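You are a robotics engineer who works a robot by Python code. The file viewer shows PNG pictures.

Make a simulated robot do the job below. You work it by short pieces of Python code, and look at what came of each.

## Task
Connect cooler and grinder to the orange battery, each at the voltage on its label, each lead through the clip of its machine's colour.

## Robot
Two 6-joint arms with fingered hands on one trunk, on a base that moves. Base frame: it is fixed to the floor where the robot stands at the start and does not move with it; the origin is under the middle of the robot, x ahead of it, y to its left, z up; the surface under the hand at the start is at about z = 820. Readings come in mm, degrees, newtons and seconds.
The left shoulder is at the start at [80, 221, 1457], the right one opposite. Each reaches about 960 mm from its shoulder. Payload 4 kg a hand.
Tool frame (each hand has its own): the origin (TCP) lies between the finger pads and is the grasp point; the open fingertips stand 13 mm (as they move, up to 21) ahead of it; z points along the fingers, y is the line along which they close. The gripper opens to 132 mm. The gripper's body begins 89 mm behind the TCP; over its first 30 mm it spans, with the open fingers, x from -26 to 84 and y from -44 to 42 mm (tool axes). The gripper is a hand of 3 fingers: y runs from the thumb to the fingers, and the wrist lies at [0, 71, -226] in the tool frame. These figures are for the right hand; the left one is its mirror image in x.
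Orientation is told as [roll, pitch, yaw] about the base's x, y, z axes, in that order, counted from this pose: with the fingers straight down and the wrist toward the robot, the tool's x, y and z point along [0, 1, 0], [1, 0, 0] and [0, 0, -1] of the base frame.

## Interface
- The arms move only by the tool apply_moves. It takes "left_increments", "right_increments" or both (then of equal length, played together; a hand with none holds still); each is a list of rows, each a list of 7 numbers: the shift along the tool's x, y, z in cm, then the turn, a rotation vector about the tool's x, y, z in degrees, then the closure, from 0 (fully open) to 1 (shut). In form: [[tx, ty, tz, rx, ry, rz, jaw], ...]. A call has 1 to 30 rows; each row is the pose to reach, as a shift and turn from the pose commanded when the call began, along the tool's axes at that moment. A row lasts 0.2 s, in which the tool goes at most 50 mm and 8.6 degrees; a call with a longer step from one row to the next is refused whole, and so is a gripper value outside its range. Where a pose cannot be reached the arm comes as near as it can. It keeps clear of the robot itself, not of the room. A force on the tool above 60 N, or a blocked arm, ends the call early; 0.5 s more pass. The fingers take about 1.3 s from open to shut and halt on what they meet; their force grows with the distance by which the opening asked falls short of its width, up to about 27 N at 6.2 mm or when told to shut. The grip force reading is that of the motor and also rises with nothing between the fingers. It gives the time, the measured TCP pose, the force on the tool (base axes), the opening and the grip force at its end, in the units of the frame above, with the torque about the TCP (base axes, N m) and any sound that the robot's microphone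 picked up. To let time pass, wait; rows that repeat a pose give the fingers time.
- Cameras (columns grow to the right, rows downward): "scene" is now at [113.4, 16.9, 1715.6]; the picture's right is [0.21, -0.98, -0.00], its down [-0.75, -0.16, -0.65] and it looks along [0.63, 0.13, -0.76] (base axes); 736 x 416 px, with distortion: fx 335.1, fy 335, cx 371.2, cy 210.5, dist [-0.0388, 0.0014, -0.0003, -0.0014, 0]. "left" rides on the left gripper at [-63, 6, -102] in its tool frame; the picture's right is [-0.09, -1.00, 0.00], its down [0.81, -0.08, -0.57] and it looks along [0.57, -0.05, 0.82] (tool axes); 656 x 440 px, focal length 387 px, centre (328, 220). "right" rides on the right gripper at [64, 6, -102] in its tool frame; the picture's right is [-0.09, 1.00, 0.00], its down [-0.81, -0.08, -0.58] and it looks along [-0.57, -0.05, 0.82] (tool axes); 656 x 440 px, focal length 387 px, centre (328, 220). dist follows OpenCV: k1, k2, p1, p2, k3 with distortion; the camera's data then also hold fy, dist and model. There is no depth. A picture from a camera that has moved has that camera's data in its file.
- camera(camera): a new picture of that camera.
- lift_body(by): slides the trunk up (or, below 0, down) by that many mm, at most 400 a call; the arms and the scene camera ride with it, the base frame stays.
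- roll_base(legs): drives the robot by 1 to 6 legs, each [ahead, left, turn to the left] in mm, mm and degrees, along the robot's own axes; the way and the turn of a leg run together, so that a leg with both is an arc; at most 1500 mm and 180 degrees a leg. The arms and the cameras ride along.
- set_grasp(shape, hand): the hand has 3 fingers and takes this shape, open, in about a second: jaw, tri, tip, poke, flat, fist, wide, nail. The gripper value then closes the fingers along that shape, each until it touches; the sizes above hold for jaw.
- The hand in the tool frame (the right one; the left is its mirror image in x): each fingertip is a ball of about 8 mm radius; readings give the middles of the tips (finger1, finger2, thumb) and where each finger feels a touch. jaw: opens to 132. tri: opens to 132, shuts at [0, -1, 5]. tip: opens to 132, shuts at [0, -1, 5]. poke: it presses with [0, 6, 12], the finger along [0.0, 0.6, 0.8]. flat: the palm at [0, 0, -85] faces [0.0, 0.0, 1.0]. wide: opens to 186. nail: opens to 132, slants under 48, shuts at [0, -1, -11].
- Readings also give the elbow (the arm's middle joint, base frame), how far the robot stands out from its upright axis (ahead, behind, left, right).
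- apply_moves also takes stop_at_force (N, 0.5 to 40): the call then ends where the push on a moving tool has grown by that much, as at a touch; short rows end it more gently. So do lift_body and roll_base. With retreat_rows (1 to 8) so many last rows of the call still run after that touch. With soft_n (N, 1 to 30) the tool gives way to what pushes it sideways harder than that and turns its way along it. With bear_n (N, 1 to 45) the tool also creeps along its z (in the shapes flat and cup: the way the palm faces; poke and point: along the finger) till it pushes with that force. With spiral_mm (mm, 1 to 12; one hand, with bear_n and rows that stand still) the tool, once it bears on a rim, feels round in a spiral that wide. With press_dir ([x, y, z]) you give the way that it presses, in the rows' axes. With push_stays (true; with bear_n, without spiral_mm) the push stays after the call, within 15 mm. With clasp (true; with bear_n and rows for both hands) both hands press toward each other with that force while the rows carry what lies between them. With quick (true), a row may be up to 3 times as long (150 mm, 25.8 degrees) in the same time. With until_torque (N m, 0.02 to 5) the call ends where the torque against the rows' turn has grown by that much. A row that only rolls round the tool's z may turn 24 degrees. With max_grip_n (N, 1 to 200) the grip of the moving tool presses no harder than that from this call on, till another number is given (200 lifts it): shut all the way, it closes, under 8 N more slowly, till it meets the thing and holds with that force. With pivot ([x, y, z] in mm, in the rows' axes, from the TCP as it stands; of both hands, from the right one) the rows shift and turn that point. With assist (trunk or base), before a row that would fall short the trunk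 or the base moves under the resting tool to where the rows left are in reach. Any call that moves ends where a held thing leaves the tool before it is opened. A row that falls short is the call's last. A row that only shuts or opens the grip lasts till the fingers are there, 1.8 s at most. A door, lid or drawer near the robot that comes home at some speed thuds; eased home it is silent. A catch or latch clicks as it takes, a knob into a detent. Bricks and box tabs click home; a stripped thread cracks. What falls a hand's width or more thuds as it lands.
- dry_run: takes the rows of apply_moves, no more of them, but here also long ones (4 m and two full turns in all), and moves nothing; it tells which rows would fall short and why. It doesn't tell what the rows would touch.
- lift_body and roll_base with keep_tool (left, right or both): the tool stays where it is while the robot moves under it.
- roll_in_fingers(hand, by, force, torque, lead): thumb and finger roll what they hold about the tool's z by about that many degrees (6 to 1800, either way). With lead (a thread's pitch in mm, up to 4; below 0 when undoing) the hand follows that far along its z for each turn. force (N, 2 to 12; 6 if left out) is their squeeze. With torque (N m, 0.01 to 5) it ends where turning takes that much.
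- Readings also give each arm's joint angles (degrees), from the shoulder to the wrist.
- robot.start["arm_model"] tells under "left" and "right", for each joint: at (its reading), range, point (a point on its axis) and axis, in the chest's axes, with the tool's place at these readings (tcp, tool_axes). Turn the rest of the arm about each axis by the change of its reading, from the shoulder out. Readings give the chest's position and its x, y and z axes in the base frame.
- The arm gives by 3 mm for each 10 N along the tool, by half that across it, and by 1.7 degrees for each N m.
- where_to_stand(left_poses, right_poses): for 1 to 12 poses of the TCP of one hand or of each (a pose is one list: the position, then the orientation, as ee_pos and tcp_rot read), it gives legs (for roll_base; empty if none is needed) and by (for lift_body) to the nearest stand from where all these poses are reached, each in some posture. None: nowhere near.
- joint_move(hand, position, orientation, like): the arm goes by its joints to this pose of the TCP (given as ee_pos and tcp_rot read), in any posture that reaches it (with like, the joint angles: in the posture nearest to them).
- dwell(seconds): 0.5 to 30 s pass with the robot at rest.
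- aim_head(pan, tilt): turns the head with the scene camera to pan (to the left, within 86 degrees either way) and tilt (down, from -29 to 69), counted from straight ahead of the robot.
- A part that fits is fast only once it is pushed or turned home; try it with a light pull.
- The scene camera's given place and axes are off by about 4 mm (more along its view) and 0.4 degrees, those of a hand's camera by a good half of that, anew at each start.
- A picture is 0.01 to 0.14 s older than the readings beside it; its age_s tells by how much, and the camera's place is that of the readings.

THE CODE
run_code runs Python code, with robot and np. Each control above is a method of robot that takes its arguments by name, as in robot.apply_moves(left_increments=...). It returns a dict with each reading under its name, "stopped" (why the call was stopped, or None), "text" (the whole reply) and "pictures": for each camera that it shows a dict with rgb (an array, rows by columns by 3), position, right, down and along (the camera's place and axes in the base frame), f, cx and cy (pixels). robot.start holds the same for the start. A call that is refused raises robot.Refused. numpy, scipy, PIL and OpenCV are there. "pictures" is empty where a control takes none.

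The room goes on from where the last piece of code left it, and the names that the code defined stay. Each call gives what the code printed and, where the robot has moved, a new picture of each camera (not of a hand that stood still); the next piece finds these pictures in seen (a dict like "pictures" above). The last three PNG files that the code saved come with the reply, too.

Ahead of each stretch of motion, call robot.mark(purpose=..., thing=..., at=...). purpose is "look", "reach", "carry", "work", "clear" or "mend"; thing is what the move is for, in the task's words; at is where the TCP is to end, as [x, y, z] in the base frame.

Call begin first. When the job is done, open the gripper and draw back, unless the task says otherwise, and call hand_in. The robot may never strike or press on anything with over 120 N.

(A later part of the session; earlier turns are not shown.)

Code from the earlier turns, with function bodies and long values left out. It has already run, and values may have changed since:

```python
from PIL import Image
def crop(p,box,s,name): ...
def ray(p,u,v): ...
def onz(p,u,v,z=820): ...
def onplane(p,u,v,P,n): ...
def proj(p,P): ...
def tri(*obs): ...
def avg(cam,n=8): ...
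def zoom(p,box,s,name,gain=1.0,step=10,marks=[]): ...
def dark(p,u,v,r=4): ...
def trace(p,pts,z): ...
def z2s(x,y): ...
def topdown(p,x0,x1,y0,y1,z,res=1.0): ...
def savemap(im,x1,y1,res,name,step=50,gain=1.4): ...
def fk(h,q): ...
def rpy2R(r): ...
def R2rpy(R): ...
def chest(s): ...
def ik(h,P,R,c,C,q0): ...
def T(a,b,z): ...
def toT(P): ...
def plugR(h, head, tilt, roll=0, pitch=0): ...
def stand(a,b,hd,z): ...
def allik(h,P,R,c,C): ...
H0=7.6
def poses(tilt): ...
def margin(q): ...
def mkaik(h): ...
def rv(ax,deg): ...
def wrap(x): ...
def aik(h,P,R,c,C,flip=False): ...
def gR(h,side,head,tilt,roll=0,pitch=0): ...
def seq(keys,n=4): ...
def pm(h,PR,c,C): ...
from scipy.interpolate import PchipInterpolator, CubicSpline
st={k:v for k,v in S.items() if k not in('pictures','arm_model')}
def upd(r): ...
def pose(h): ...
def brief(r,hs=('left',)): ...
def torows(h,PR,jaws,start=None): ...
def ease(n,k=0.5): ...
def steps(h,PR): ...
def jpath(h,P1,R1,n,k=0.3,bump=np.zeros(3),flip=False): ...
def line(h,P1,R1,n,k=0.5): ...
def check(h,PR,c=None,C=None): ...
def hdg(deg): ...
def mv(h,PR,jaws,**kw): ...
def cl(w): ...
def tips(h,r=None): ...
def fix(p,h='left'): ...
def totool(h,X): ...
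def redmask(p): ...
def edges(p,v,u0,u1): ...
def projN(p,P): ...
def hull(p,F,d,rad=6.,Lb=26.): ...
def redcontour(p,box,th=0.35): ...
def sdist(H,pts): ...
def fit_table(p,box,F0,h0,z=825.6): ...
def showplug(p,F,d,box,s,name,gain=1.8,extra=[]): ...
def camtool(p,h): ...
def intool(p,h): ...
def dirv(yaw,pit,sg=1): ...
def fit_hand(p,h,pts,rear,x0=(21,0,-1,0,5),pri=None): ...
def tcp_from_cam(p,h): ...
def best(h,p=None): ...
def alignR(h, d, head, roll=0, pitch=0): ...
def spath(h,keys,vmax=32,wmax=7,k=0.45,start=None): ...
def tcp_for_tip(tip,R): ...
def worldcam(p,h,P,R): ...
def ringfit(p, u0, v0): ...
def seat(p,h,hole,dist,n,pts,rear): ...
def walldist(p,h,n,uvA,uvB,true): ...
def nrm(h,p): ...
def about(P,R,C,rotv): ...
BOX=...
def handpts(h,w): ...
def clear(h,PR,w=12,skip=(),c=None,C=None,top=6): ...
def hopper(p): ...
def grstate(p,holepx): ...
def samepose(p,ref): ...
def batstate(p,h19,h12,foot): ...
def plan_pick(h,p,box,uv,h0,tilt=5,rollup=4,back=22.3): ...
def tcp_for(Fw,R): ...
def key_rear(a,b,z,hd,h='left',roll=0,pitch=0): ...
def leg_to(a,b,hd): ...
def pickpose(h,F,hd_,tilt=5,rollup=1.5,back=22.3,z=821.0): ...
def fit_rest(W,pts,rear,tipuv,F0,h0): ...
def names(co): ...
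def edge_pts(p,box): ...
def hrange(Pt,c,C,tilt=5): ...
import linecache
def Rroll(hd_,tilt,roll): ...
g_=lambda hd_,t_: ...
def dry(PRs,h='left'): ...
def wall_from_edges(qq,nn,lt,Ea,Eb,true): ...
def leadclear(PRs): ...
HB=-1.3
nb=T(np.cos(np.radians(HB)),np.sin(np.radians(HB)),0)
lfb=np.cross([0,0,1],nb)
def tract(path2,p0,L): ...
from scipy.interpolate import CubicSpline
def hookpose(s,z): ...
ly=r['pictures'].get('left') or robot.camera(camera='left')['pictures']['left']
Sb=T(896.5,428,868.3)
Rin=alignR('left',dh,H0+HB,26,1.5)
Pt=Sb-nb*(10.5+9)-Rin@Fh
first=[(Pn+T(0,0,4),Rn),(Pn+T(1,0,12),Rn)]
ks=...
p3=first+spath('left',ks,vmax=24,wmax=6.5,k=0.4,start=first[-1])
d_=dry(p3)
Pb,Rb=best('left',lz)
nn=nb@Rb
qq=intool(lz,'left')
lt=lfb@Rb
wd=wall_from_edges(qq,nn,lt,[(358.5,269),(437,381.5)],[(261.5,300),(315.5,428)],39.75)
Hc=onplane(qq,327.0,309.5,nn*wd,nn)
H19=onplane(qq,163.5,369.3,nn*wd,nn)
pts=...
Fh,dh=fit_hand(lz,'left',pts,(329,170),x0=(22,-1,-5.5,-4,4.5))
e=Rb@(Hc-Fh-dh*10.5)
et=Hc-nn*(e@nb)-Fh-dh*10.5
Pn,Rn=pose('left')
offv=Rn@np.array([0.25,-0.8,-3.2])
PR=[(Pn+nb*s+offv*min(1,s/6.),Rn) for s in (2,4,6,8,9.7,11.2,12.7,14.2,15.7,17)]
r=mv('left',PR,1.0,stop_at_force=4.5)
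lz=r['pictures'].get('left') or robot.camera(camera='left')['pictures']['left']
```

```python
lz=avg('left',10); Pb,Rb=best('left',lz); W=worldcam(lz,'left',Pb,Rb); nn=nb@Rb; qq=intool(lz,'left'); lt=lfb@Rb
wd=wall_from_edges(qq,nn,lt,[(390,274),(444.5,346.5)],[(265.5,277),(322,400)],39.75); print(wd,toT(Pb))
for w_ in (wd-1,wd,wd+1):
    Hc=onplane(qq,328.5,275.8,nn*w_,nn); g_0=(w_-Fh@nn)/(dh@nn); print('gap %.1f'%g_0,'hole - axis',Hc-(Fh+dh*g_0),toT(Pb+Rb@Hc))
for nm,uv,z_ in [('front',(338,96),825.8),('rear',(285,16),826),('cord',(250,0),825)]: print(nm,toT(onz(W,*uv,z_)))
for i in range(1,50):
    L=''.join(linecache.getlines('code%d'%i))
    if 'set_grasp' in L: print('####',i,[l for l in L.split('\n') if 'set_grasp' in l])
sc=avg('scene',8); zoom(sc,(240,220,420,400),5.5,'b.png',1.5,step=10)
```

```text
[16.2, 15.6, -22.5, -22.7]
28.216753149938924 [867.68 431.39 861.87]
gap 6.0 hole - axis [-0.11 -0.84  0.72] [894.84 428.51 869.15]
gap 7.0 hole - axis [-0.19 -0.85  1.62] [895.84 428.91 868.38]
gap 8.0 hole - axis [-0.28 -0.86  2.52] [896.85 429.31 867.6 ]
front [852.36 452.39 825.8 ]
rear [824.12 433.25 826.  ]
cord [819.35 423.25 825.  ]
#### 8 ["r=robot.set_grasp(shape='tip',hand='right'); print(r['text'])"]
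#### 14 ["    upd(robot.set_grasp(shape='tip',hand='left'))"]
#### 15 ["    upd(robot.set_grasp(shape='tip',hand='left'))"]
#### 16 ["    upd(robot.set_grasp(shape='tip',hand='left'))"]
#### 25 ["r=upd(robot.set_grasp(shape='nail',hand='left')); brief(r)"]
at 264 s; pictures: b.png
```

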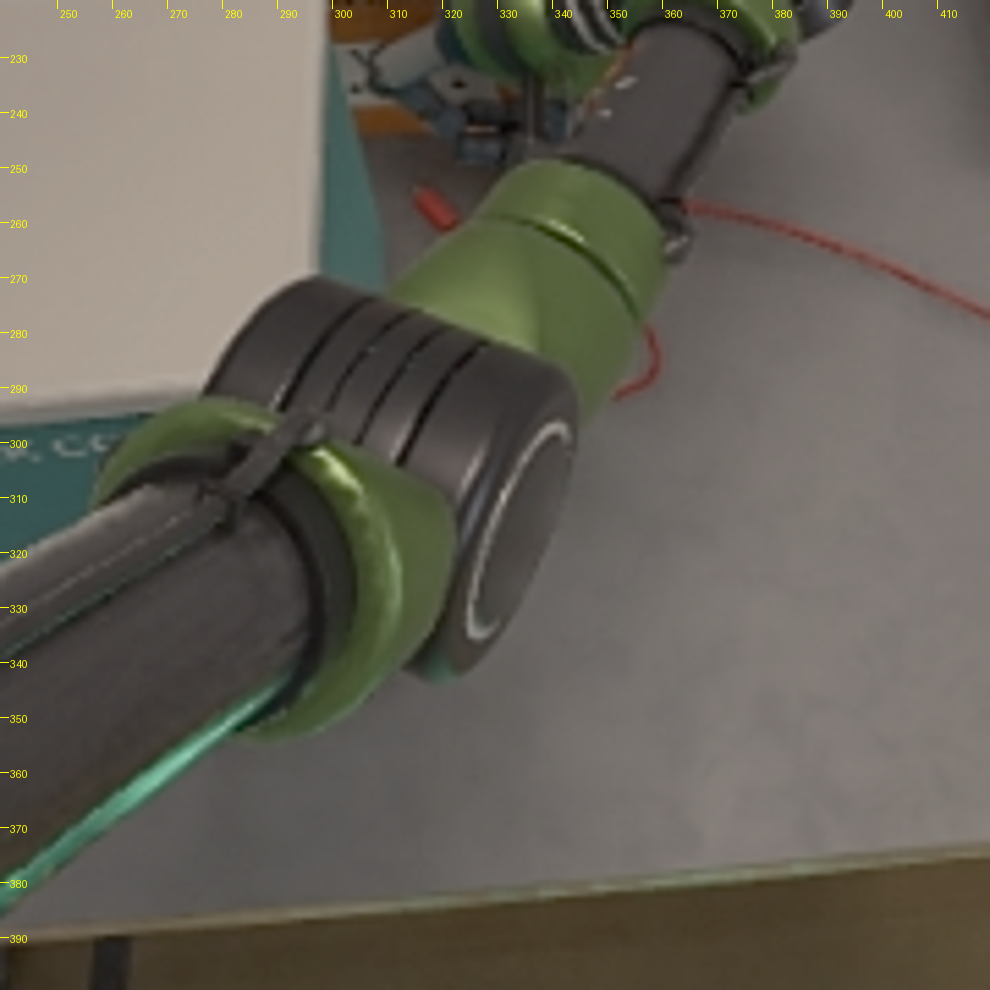

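```python
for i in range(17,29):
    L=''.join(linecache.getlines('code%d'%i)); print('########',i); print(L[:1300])
rp=avg('right',4); Image.fromarray(np.clip(255*(rp['rgb']/255.)**(1/1.8),0,255).astype(np.uint8)).resize((1312,880),Image.BICUBIC).save('a.png')
print(st['right_fingertips'],st['right_width'])
```

```text
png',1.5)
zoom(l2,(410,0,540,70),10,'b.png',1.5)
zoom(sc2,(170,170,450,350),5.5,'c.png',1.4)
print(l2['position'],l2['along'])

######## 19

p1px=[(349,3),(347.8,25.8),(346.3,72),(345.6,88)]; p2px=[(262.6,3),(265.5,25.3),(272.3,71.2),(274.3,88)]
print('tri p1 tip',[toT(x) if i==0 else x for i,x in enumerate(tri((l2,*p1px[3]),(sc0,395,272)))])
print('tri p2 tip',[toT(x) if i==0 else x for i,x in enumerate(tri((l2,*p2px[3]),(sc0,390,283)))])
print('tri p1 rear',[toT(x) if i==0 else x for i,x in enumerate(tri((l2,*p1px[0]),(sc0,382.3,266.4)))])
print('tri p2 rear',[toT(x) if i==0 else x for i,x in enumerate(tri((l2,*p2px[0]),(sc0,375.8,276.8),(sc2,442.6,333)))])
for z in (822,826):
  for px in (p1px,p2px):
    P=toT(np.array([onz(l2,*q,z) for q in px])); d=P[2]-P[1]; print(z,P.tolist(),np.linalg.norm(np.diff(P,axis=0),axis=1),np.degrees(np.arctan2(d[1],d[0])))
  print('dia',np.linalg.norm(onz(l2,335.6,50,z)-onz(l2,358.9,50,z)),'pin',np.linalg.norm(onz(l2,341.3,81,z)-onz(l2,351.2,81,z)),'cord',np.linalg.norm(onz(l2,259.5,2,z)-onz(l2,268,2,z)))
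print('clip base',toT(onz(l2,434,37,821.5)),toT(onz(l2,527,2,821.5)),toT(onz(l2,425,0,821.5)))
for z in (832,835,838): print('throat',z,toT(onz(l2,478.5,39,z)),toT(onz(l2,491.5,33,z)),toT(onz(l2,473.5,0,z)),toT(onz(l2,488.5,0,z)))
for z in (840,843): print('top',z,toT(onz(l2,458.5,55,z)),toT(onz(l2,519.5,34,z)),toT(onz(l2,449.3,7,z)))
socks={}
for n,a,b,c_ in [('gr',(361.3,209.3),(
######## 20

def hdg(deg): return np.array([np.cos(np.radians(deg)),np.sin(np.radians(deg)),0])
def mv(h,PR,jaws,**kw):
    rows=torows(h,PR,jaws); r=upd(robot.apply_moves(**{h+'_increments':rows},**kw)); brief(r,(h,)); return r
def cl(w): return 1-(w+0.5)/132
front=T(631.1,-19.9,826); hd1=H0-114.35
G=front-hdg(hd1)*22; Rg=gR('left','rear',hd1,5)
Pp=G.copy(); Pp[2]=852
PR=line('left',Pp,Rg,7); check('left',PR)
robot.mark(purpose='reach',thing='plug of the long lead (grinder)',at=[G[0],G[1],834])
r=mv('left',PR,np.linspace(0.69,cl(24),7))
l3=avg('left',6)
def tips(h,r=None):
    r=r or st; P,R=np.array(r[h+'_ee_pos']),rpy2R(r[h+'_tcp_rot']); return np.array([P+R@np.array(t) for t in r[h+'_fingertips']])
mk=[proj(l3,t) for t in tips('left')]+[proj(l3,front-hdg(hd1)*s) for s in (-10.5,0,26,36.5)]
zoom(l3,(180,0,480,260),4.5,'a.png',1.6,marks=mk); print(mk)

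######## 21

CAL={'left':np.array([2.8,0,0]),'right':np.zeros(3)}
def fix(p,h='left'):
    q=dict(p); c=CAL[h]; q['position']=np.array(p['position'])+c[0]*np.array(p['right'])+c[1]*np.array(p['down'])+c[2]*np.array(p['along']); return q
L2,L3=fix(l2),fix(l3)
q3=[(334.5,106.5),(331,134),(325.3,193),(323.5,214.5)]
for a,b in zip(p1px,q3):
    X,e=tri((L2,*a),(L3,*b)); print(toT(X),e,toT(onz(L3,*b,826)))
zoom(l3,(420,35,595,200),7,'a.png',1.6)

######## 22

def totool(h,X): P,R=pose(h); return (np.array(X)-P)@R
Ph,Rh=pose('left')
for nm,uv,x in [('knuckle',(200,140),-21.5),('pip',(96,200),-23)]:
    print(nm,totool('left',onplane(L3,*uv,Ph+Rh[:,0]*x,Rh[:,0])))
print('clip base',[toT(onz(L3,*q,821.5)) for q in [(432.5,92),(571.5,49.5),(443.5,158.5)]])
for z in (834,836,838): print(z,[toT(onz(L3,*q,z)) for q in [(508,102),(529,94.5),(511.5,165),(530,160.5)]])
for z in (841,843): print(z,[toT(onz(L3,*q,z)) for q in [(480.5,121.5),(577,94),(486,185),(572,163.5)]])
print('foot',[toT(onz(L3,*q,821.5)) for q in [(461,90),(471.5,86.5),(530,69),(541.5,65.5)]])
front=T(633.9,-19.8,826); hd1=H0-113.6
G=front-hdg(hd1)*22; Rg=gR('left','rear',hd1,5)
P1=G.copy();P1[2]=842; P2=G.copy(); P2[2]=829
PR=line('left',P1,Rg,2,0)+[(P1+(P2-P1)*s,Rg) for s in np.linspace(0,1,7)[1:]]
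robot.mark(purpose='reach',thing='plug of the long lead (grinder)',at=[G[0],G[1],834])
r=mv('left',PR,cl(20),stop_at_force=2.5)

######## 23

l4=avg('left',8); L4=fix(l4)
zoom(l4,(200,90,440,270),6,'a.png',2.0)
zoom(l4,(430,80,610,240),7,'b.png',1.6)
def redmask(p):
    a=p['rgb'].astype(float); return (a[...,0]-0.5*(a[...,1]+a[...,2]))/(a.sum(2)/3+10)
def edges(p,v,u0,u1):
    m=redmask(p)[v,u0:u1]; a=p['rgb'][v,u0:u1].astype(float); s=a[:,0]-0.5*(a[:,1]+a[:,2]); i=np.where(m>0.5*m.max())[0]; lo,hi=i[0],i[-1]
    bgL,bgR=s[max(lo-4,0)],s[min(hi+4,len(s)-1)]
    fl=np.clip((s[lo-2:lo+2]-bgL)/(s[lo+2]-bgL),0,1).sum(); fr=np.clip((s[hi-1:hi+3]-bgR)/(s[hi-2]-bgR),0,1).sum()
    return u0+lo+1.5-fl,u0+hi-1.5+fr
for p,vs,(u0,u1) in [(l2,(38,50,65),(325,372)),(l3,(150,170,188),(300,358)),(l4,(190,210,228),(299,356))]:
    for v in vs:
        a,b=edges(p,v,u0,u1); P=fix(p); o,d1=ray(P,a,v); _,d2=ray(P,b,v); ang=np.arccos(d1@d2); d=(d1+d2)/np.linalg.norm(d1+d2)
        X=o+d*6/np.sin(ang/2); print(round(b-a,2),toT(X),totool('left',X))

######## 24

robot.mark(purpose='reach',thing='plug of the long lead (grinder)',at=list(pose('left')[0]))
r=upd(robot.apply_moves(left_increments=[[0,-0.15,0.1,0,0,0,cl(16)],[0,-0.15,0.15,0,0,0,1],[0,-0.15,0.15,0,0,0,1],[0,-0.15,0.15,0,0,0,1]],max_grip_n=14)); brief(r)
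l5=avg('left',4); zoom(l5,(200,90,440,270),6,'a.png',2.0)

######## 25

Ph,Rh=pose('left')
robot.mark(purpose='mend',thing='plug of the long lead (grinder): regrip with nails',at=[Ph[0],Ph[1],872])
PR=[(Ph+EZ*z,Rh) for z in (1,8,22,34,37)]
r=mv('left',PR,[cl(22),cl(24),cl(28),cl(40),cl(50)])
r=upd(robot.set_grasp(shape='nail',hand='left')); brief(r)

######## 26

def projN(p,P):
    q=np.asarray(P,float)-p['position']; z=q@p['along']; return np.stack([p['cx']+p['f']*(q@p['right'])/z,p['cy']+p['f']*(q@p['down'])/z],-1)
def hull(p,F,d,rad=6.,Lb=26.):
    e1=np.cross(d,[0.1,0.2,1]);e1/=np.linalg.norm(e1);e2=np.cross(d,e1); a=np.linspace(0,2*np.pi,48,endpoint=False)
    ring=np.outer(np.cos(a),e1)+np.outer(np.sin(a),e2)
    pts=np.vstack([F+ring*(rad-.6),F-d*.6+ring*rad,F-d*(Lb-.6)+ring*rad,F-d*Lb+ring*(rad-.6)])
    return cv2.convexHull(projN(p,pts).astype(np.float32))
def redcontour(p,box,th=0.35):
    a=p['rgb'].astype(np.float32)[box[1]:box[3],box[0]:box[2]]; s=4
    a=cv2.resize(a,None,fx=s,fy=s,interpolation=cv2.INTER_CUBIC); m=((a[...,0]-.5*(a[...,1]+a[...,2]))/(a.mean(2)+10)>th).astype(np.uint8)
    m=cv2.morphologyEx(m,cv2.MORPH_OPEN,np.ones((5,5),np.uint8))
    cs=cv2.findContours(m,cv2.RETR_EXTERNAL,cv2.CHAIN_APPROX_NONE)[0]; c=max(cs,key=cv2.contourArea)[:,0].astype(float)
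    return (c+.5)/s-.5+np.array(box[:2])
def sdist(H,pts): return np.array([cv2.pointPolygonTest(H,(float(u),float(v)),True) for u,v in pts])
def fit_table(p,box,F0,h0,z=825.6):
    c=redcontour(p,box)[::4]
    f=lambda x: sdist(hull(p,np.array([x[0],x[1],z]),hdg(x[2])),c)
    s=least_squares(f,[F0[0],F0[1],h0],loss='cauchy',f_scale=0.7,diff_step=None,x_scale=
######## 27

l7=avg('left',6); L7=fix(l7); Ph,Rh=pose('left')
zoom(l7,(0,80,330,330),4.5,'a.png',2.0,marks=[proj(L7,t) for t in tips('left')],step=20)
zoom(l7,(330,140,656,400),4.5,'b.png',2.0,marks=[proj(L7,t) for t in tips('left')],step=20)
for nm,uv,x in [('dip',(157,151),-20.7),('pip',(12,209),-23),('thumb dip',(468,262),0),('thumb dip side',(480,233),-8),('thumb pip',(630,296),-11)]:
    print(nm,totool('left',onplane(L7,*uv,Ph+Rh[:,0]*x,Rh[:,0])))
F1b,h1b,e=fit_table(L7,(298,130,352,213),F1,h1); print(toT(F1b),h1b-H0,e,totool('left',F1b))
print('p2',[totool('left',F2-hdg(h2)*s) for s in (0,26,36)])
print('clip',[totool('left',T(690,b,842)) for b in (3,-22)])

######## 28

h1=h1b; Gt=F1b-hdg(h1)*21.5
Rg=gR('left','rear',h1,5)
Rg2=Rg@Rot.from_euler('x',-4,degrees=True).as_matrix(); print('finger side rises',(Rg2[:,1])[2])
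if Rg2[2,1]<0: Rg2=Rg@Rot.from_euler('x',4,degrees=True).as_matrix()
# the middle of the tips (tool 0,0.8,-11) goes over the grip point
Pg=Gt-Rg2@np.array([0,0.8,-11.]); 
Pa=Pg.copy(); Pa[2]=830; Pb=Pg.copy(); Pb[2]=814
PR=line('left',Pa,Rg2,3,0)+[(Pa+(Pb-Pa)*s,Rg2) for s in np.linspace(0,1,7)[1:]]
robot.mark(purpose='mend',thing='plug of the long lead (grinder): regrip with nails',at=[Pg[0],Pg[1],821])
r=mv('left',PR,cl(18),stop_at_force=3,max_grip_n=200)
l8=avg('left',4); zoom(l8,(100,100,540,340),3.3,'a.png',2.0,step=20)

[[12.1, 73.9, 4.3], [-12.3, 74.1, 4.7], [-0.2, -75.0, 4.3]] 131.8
at 264 s; pictures: a.png
```

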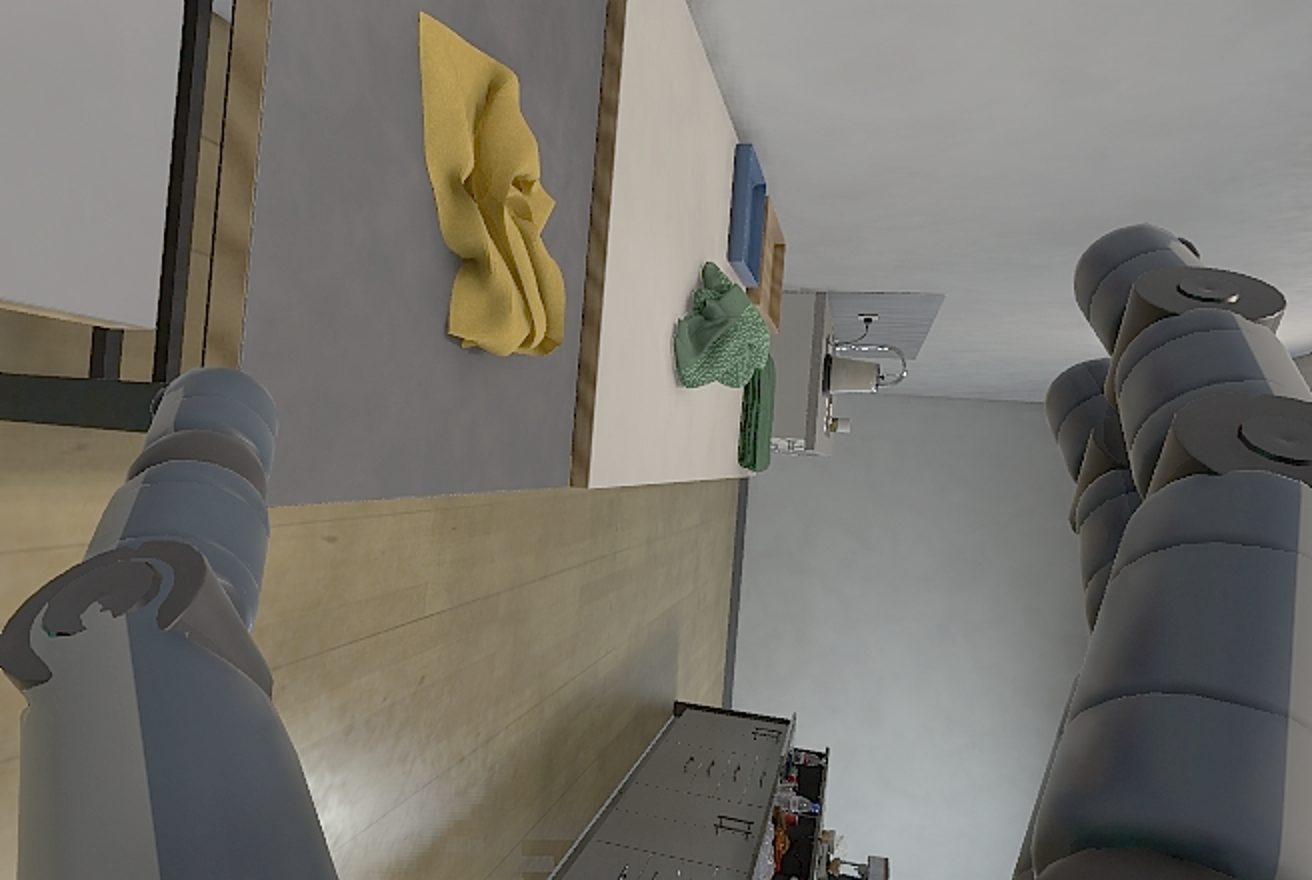

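```python
print([toT(onz(sc,*uv,823)).round().tolist() for uv in [(357,279),(359.5,285),(356,290),(351,292)]])
Pn,Rn=pose('left')
ks=[(T(850,415,868),Rroll(-4,6,25)),(T(800,378,872),Rroll(-8,6,14)),(T(752,328,856),Rroll(-12,3,-2))]
path=spath('left',ks,vmax=24,wmax=6,k=0.5); check('left',path); clear('left',path[:4],w=2,top=2); clear('left',path[4:],w=26,top=2); print(leadclear(path))
d_=dry(path); print(d_); assert d_.startswith('every')
robot.mark(purpose='mend',thing='dropped plug of the short lead: hook its cord',at=[float(x) for x in T(750,325,819)])
r=mv('left',path,[cl(3)]*4+[cl(26)]*(len(path)-4))
lz=avg('left',8); Image.fromarray(np.clip(255*(lz['rgb']/255.)**(1/1.8),0,255).astype(np.uint8)).resize((1312,880),Image.BICUBIC).save('a.png')
sc=avg('scene',8); zoom(sc,(240,220,420,400),5.5,'b.png',1.5,step=10)
```

```text
[[762.0, 331.0, 823.0], [743.0, 325.0, 823.0], [728.0, 336.0, 823.0], [723.0, 350.0, 823.0]]
steps [21.93  5.2 ] margins [12, 10, 9, 8, 7, 7, 7, 7, 7] qend [ -16.11   16.71    0.     81.82  -38.02 -107.57  -76.55]
clearance [((15.7, 'fd', 0), 'bat'), ((17.7, 'tm', 0), 'cool')]
clearance [((32.7, 'tm', 0), 'cool'), ((39.1, 'fd', 4), 'table')]
[40, 34, 32, 32, 28, 29, 32, 28, 30]
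every row is in reach
t 266.5 stopped None
left T [752.64 326.83 857.  ] rot [2.8, -2.0, -94.3] F_T [ 0.44  0.24 -0.1 ] M [0.01, -0.02, 0.0] w 26.4 g 0.0 q [-16.5, 16.2, 0.0, 82.9, -38.1, -108.3, -76.5] tips [[-11.3, 22.2, -9.5], [12.0, 20.9, -9.6], [-0.3, -22.3, -11.5]]
   left joints allow a turn about the tool's z of [90.0, -10.0]
at 266 s; pictures: scene, left, a.png, b.png
```

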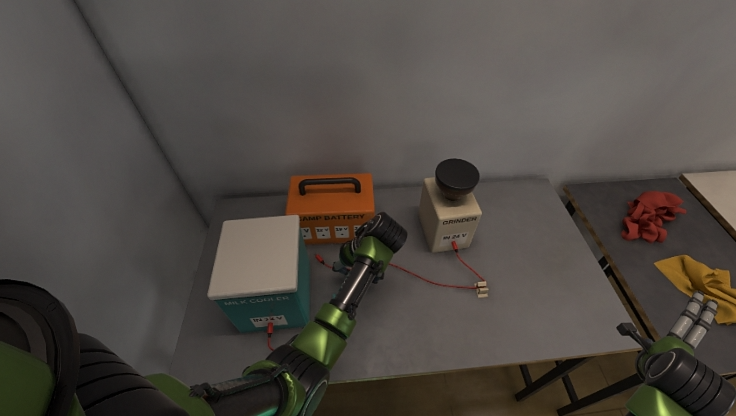

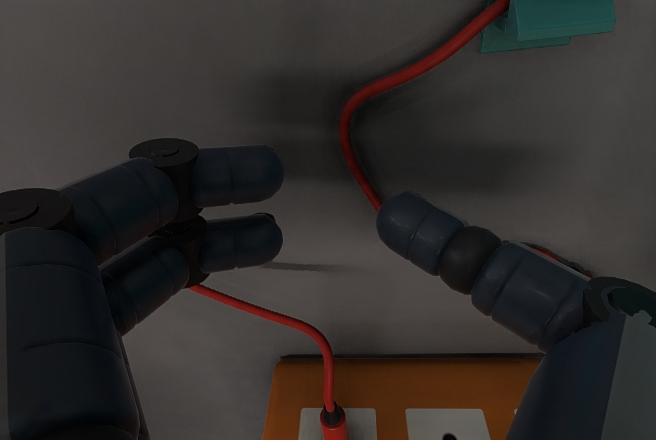

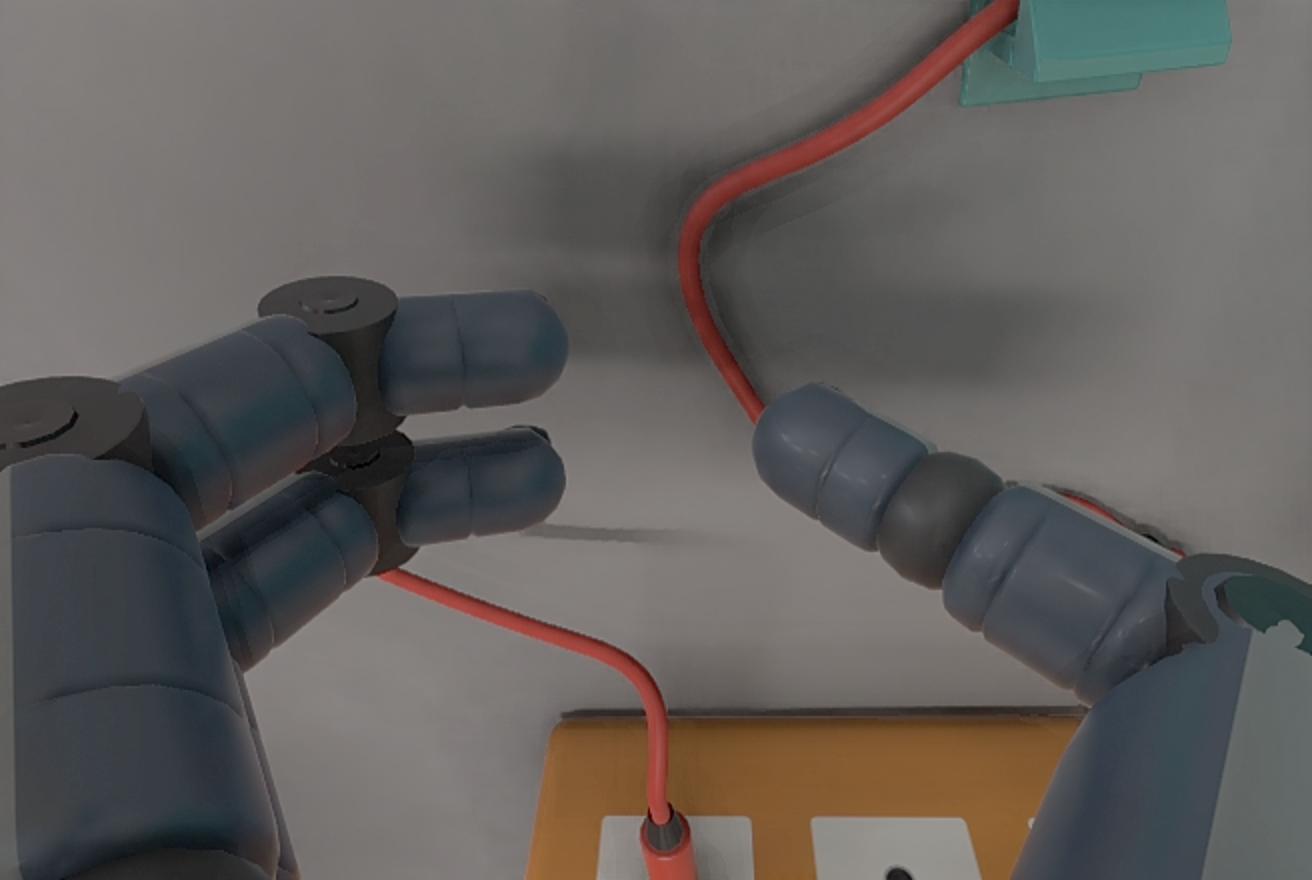

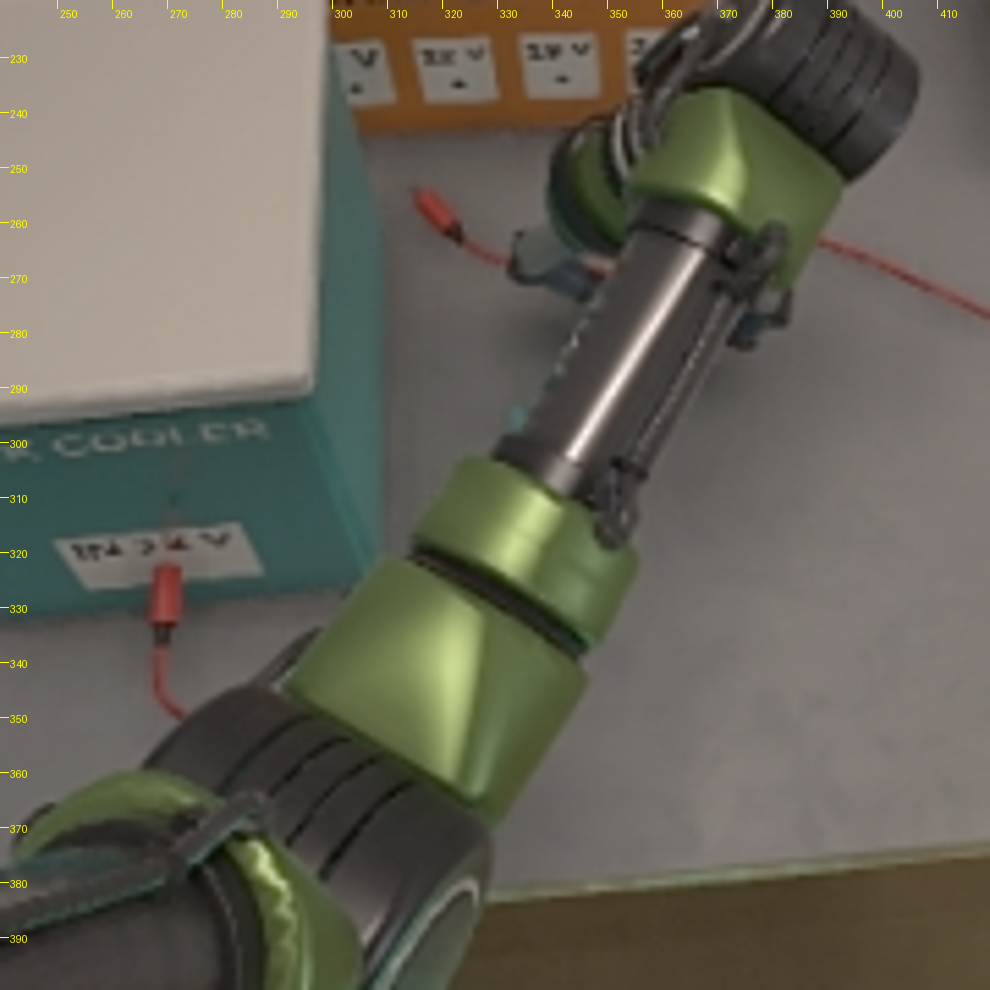

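```python
Pb,Rb=best('left',lz); W=worldcam(lz,'left',Pb,Rb); Pn,Rn=pose('left'); off=Pn-Pb
cord=np.array([toT(onz(W,*uv,823)) for uv in [(500,8),(440,55),(380,85),(350,110),(345,135),(358,172),(380,210),(535,249),(590,276)]]); print(cord.round())
th=np.array([-0.3,-22.1,-11.8]); Ra=Rroll(-12,2.5,-2.8); tp=np.array([770,353.])
print('thumb to cord',np.linalg.norm(cord[:,:2]-tp,axis=1).min())
Pg=T(*tp,830)-Ra@th+off; Pa=Pg.copy(); Pa[2]=829; Pe=Pg.copy(); Pe[2]=815
PR=line('left',Pa,Ra,3,0)+[(Pa+(Pe-Pa)*s,Ra) for s in np.linspace(0,1,5)[1:]]; check('left',PR); print(leadclear(PR))
r=mv('left',PR,cl(26),stop_at_force=3)
ly=r['pictures'].get('left') or robot.camera(camera='left')['pictures']['left']; zoom(ly,(180,60,560,340),3,'a.png',2.0,step=20)
```

```text
[[711. 382. 823.]
 [723. 365. 823.]
 [730. 346. 823.]
 [738. 335. 823.]
 [747. 332. 823.]
 [764. 336. 823.]
 [783. 344. 823.]
 [811. 412. 823.]
 [830. 441. 823.]]
thumb to cord 15.921772073412997
steps [10.5   0.29] margins [9, 11, 12, 13, 13, 14, 14] qend [ -14.48   18.84    0.     72.05  -36.13 -100.69  -73.22]
[25, 24, 27, 29, 29, 29, 29]
t 269.2 stopped stopped in row 7 (left hand): the force on the tool changed by as much as was asked; the commanded pose now lies on the row's line, as far along as the tool got
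left T [765.68 330.03 820.1 ] rot [2.8, -2.6, -94.2] F_T [-0.01  0.71  1.2 ] M [0.01, 0.01, 0.0] w 26.8 g 0.0 q [-15.1, 17.9, 0.0, 74.4, -36.7, -102.0, -73.2] tips [[-11.3, 22.2, -9.5], [12.0, 20.9, -9.6], [-0.3, -22.3, -11.5]]
   left_touch [None, None, [-4.3, -21.6, -1.2]]
   left joints allow a turn about the tool's z of [90.0, -30.0]
   stopped in row 7 (left hand) the force on the tool changed by as much as was asked; the commanded pose now lies on the row's line, as far along as the tool got
at 269 s; pictures: scene, left, a.png
```

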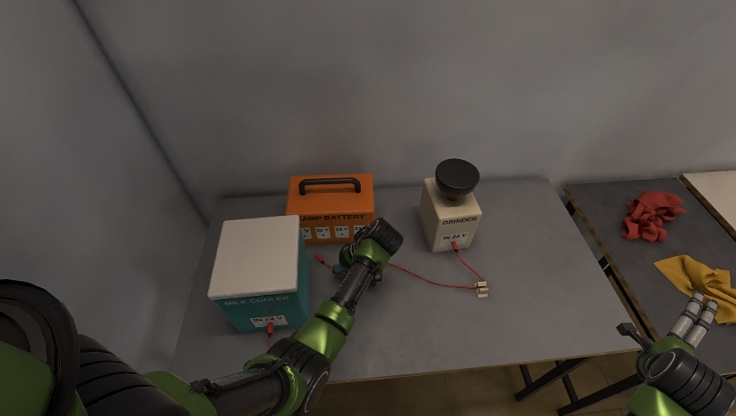

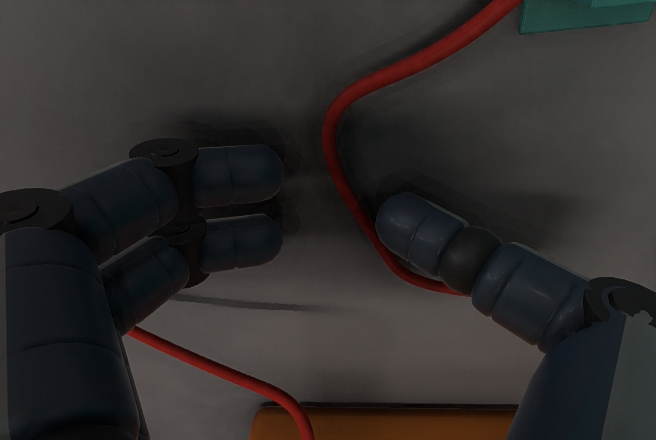

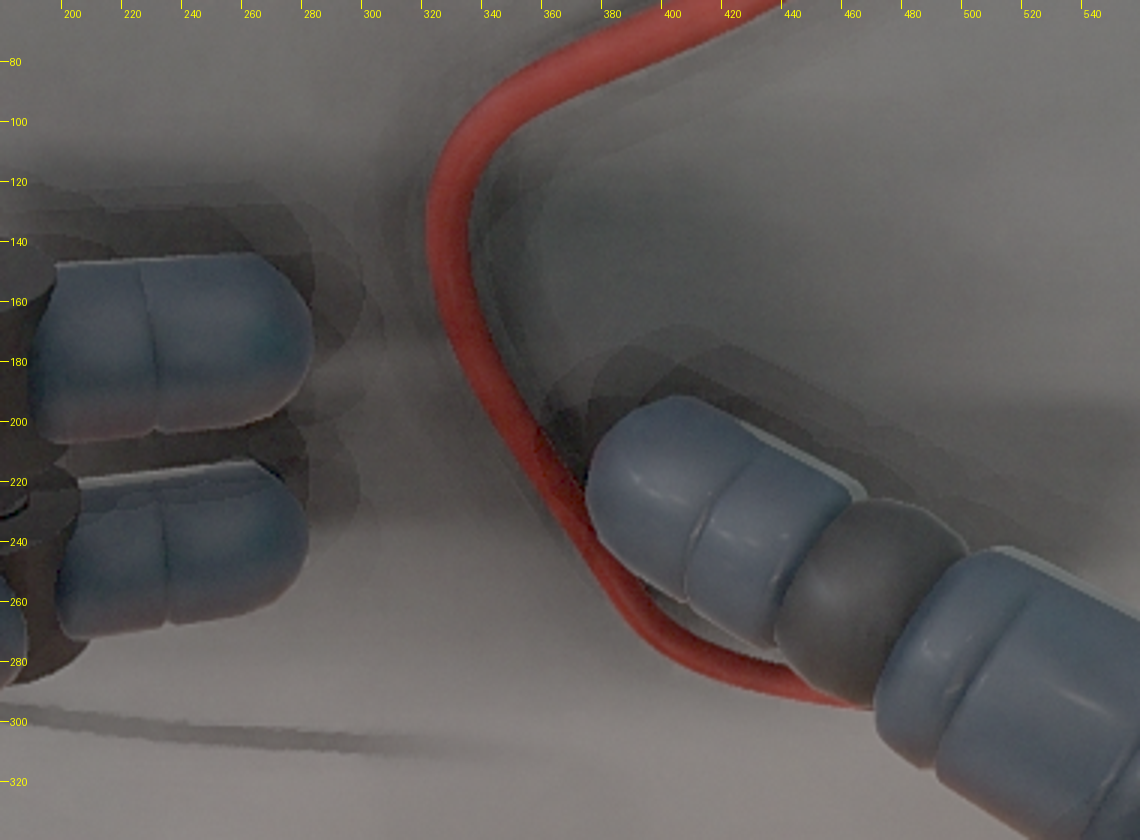

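```python
Pn,Rn=pose('left'); t0=toT(Pn+Rn@th); print(t0)
tk=np.array([t0[:2],(765,315),(738,282),(692,264),(635,269),(594,296),(582,311)],float); hk=[-12,-22,-40,-58,-75,-85,-87]
tt=np.r_[0,np.cumsum(np.linalg.norm(np.diff(tk,axis=0),axis=1))]; cs_=CubicSpline(tt,tk); ch_=PchipInterpolator(tt,hk)
PR=[hookpose(s*tt[-1],t0[2]) for s in ease(18,0.3)]; check('left',PR); print(leadclear(PR)); d_=dry(PR); print(d_); assert d_.startswith('every')
robot.mark(purpose='mend',thing='dropped plug of the short lead: draw it into the open by its cord',at=[float(x) for x in PR[-1][0]])
r=mv('left',PR,cl(26),bear_n=2.5)
ly=avg('left',4); Image.fromarray(np.clip(255*(ly['rgb']/255.)**(1/1.8),0,255).astype(np.uint8)).resize((1312,880),Image.BICUBIC).save('a.png')
sc=avg('scene',6); zoom(sc,(240,220,420,400),5.5,'b.png',1.5,step=10)
```

```text
[769.44 352.35 830.86]
steps [17.54  6.68] margins [14, 16, 17, 19, 21, 23, 25, 27, 29, 31, 33, 34, 36, 37, 39, 39, 37, 35] qend [ -33.52  -14.76    0.    111.52  -29.1   -73.29 -122.71]
[28, 26, 25, 26, 33, 41, 50, 61, 73, 87, 102, 116, 130, 143, 155, 166, 175, 183]
every row is in reach
t 273.4 stopped None
left T [561.26 309.49 819.7 ] rot [2.8, -2.6, -169.6] F_T [ 4.18 -0.46  4.2 ] M [0.02, -0.09, 0.0] w 26.8 g 0.0 q [-34.2, -15.4, 0.0, 112.0, -29.5, -73.0, -122.1] tips [[-11.3, 22.2, -9.5], [12.0, 20.9, -9.6], [-0.3, -22.3, -11.5]]
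   left_touch [None, None, [-5.2, -21.0, -2.7]]
   left joints allow a turn about the tool's z of [30.0, -60.0]
at 273 s; pictures: scene, left, a.png, b.png
```

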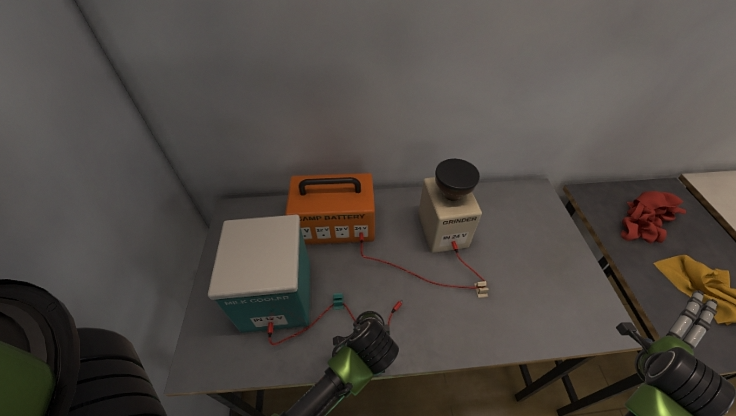

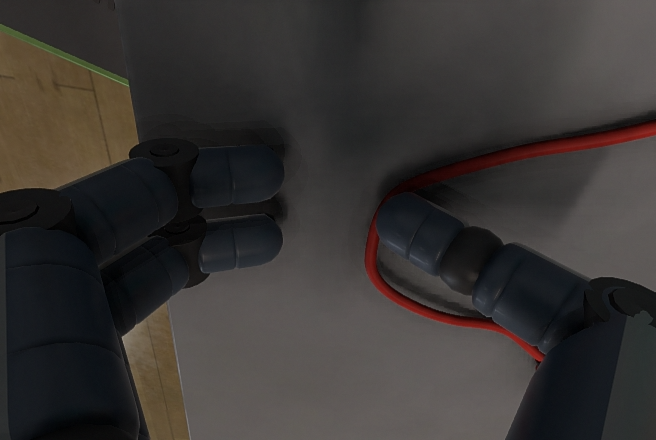

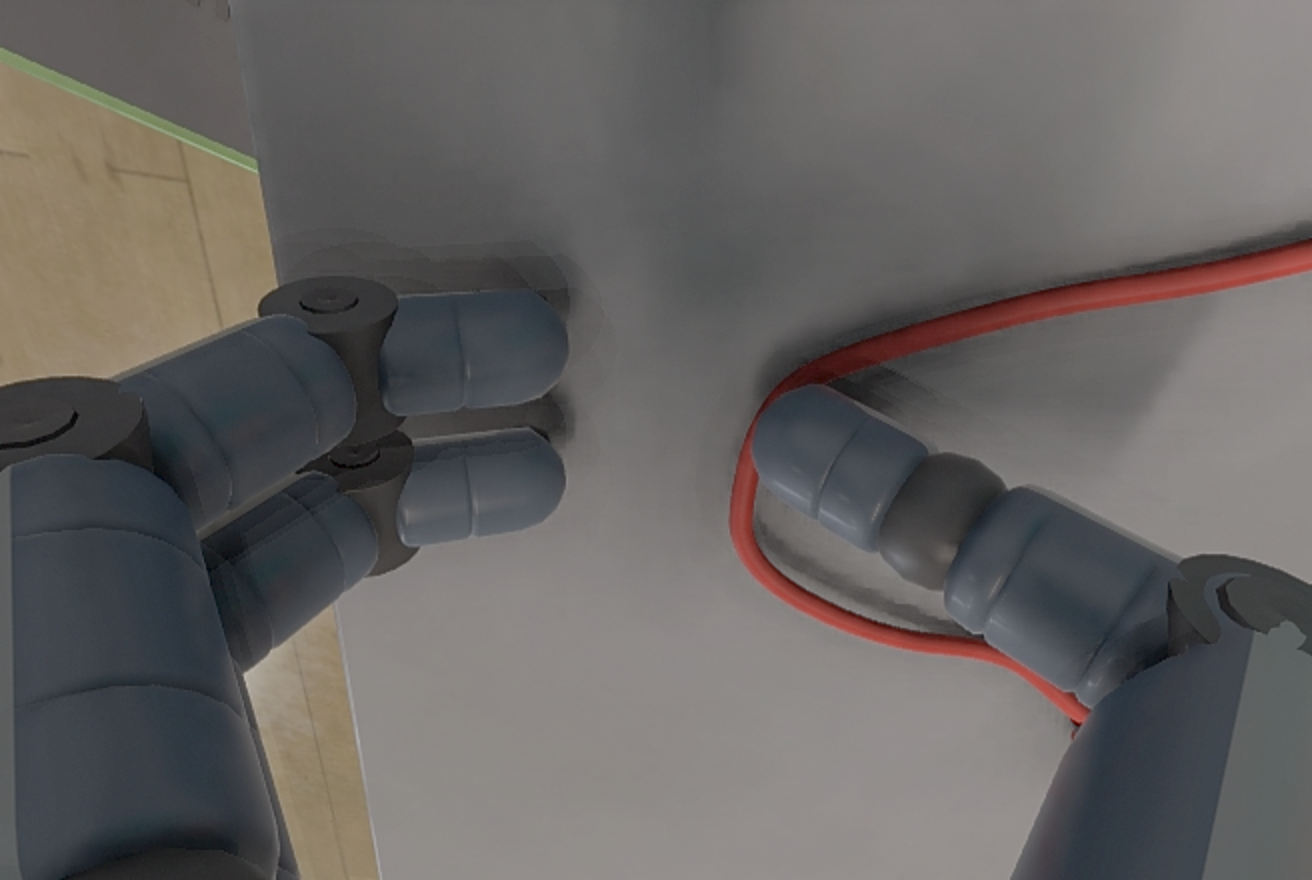

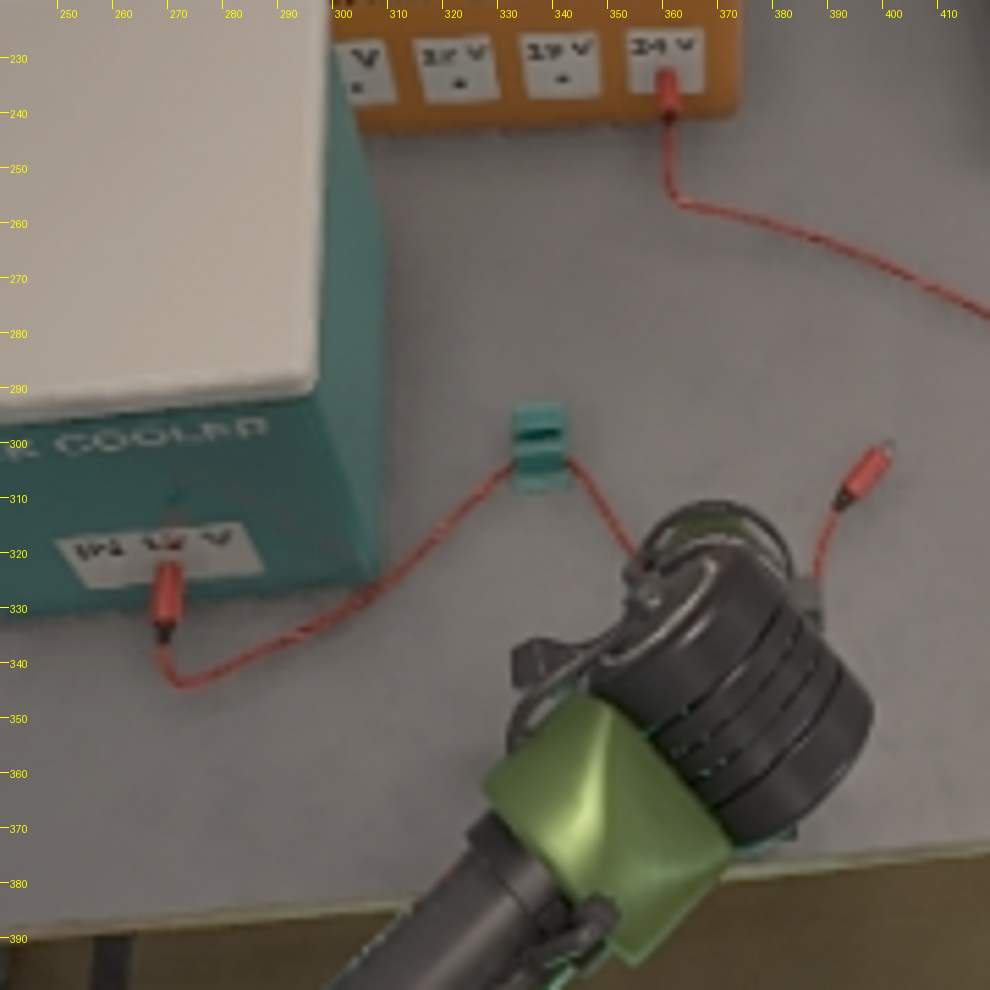

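```python
fb=onz(sc,399.7,301.8,825.8); rb=onz(sc,392.2,312,826); hB=np.degrees(np.arctan2(*(fb-rb)[[1,0]])); print(toT(fb),toT(rb),hB-H0)
FB=fb+T(2,5,0)
Pg,Ra=pickpose('left',FB,hB-1.0,tilt=1,rollup=1.0,z=818.5); print(toT(Pg),R2rpy(Ra))
Pn,Rn=pose('left')
ks=[(Pn-Rn[:,1]*8+[0,0,4],Rn),(Pn-Rn[:,1]*16+[0,0,24],Rn),((Pn+Pg)/2+[0,0,40],Rroll(-68,2,-2)),(Pg+[0,0,36],Ra)]
path=spath('left',ks,vmax=18,wmax=6.5,k=0.4); check('left',path); print(aik('left',Pg,Ra,*chest(st)))
d_=dry(path); print(d_); assert d_.startswith('every')
robot.mark(purpose='mend',thing='dropped plug of the short lead: pick it up',at=[float(x) for x in Pg])
r=mv('left',path,[cl(26)]*4+[cl(22)]*(len(path)-4))
lz=avg('left',8); zoom(lz,(260,80,400,240),6,'b.png',1.6,step=10)
```

```text
[680.13 220.48 825.8 ] [653.05 244.55 826.  ] -41.629051971101156
[665.72 240.46 818.5 ] [   1.     -1.   -128.05]
steps [20.12  7.66] margins [36, 34, 33, 34, 29, 25, 21, 19, 17, 16] qend [-31.77  10.83   0.    89.2  -39.45 -99.18 -93.23]
(array([-31.77,  10.74,   0.  ,  83.32, -39.  , -94.55, -89.43]), np.float64(20.44564829331236))
every row is in reach
t 275.8 stopped None
left T [664.12 241.08 852.8 ] rot [0.6, -1.1, -128.2] F_T [-0.3   0.04  0.  ] M [0.01, -0.01, 0.01] w 23.1 g 0.0 q [-32.4, 10.1, 0.0, 90.5, -39.5, -100.1, -93.2] tips [[-12.5, 19.3, -10.9], [11.3, 19.1, -11.3], [-0.1, -20.6, -12.4]]
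   left joints allow a turn about the tool's z of [70.0, -20.0]
at 276 s; pictures: scene, left, b.png
```

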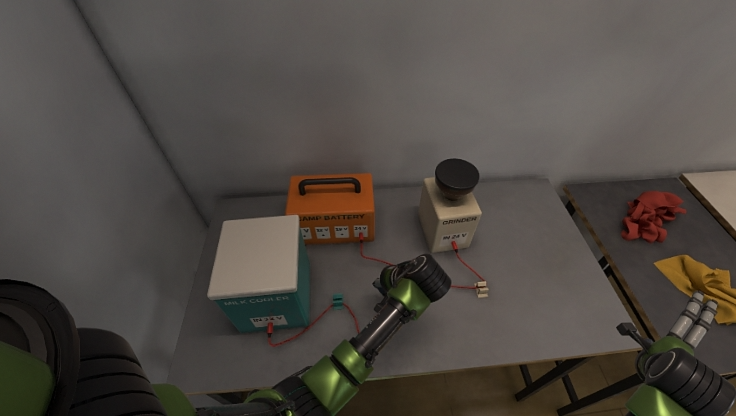

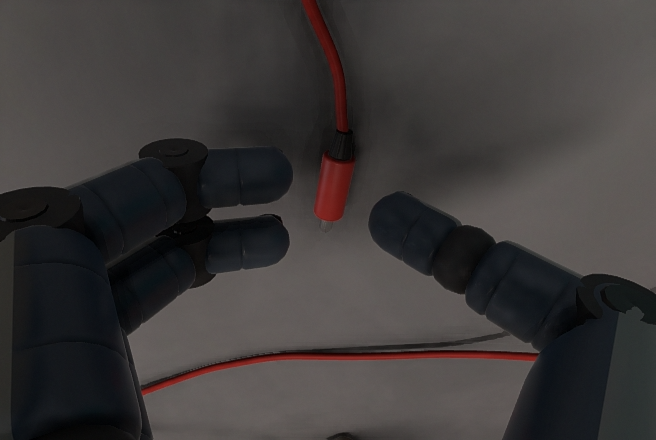

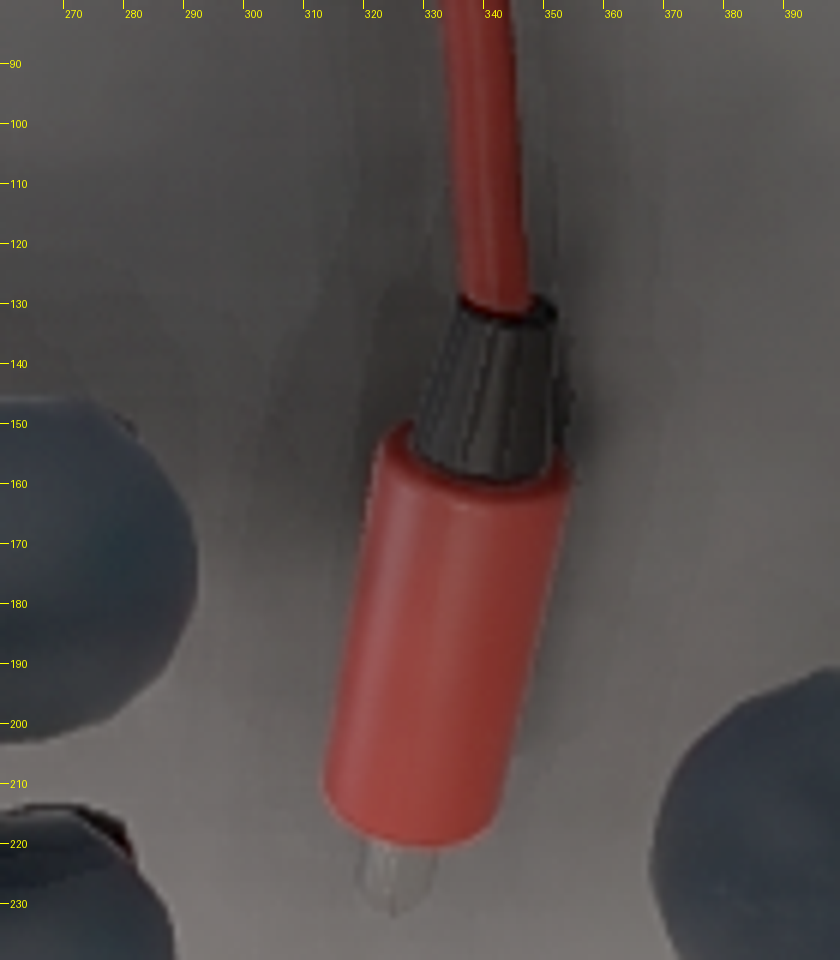

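```python
print(BOX)
print(FB,hB,toT(FB),H0,HB,toT(Sb),nb,lfb)
zoom(lz,(260,90,420,270),5,'a.png',1.6)
Image.fromarray(lz['rgb']).save('b.png')
sc=robot.camera(camera='scene')['pictures']['scene']; Image.fromarray(sc['rgb']).resize((1472,832),Image.BICUBIC).save('c.png')
```

```text
{'bat': [(894, 1052), (278, 520), (820, 970)], 'handle': [(962, 984), (310, 488), (970, 1020)], 'gr': [(838, 1001), (-14, 112), (820, 986)], 'hop': [(866, 960), (3, 97), (986, 1072)], 'cool': [(634, 837), (472, 652), (820, 1028)], 'clipC': [(687, 715), (-23, 3), (820, 843)], 'clipT': [(687, 716), (380, 406), (820, 847)], 'table': [(500, 1120), (-394, 793), (780, 820)], 'lid': [(631, 838), (465, 655), (1028, 1050)]}
[646.32 313.72 825.8 ] -34.029051971101154 [682.13 225.48 825.8 ] 7.6 -1.3 [896.5 428.  868.3] [0.99 0.11 0.  ] [-0.11  0.99  0.  ]
at 276 s; pictures: a.png, b.png, c.png
```

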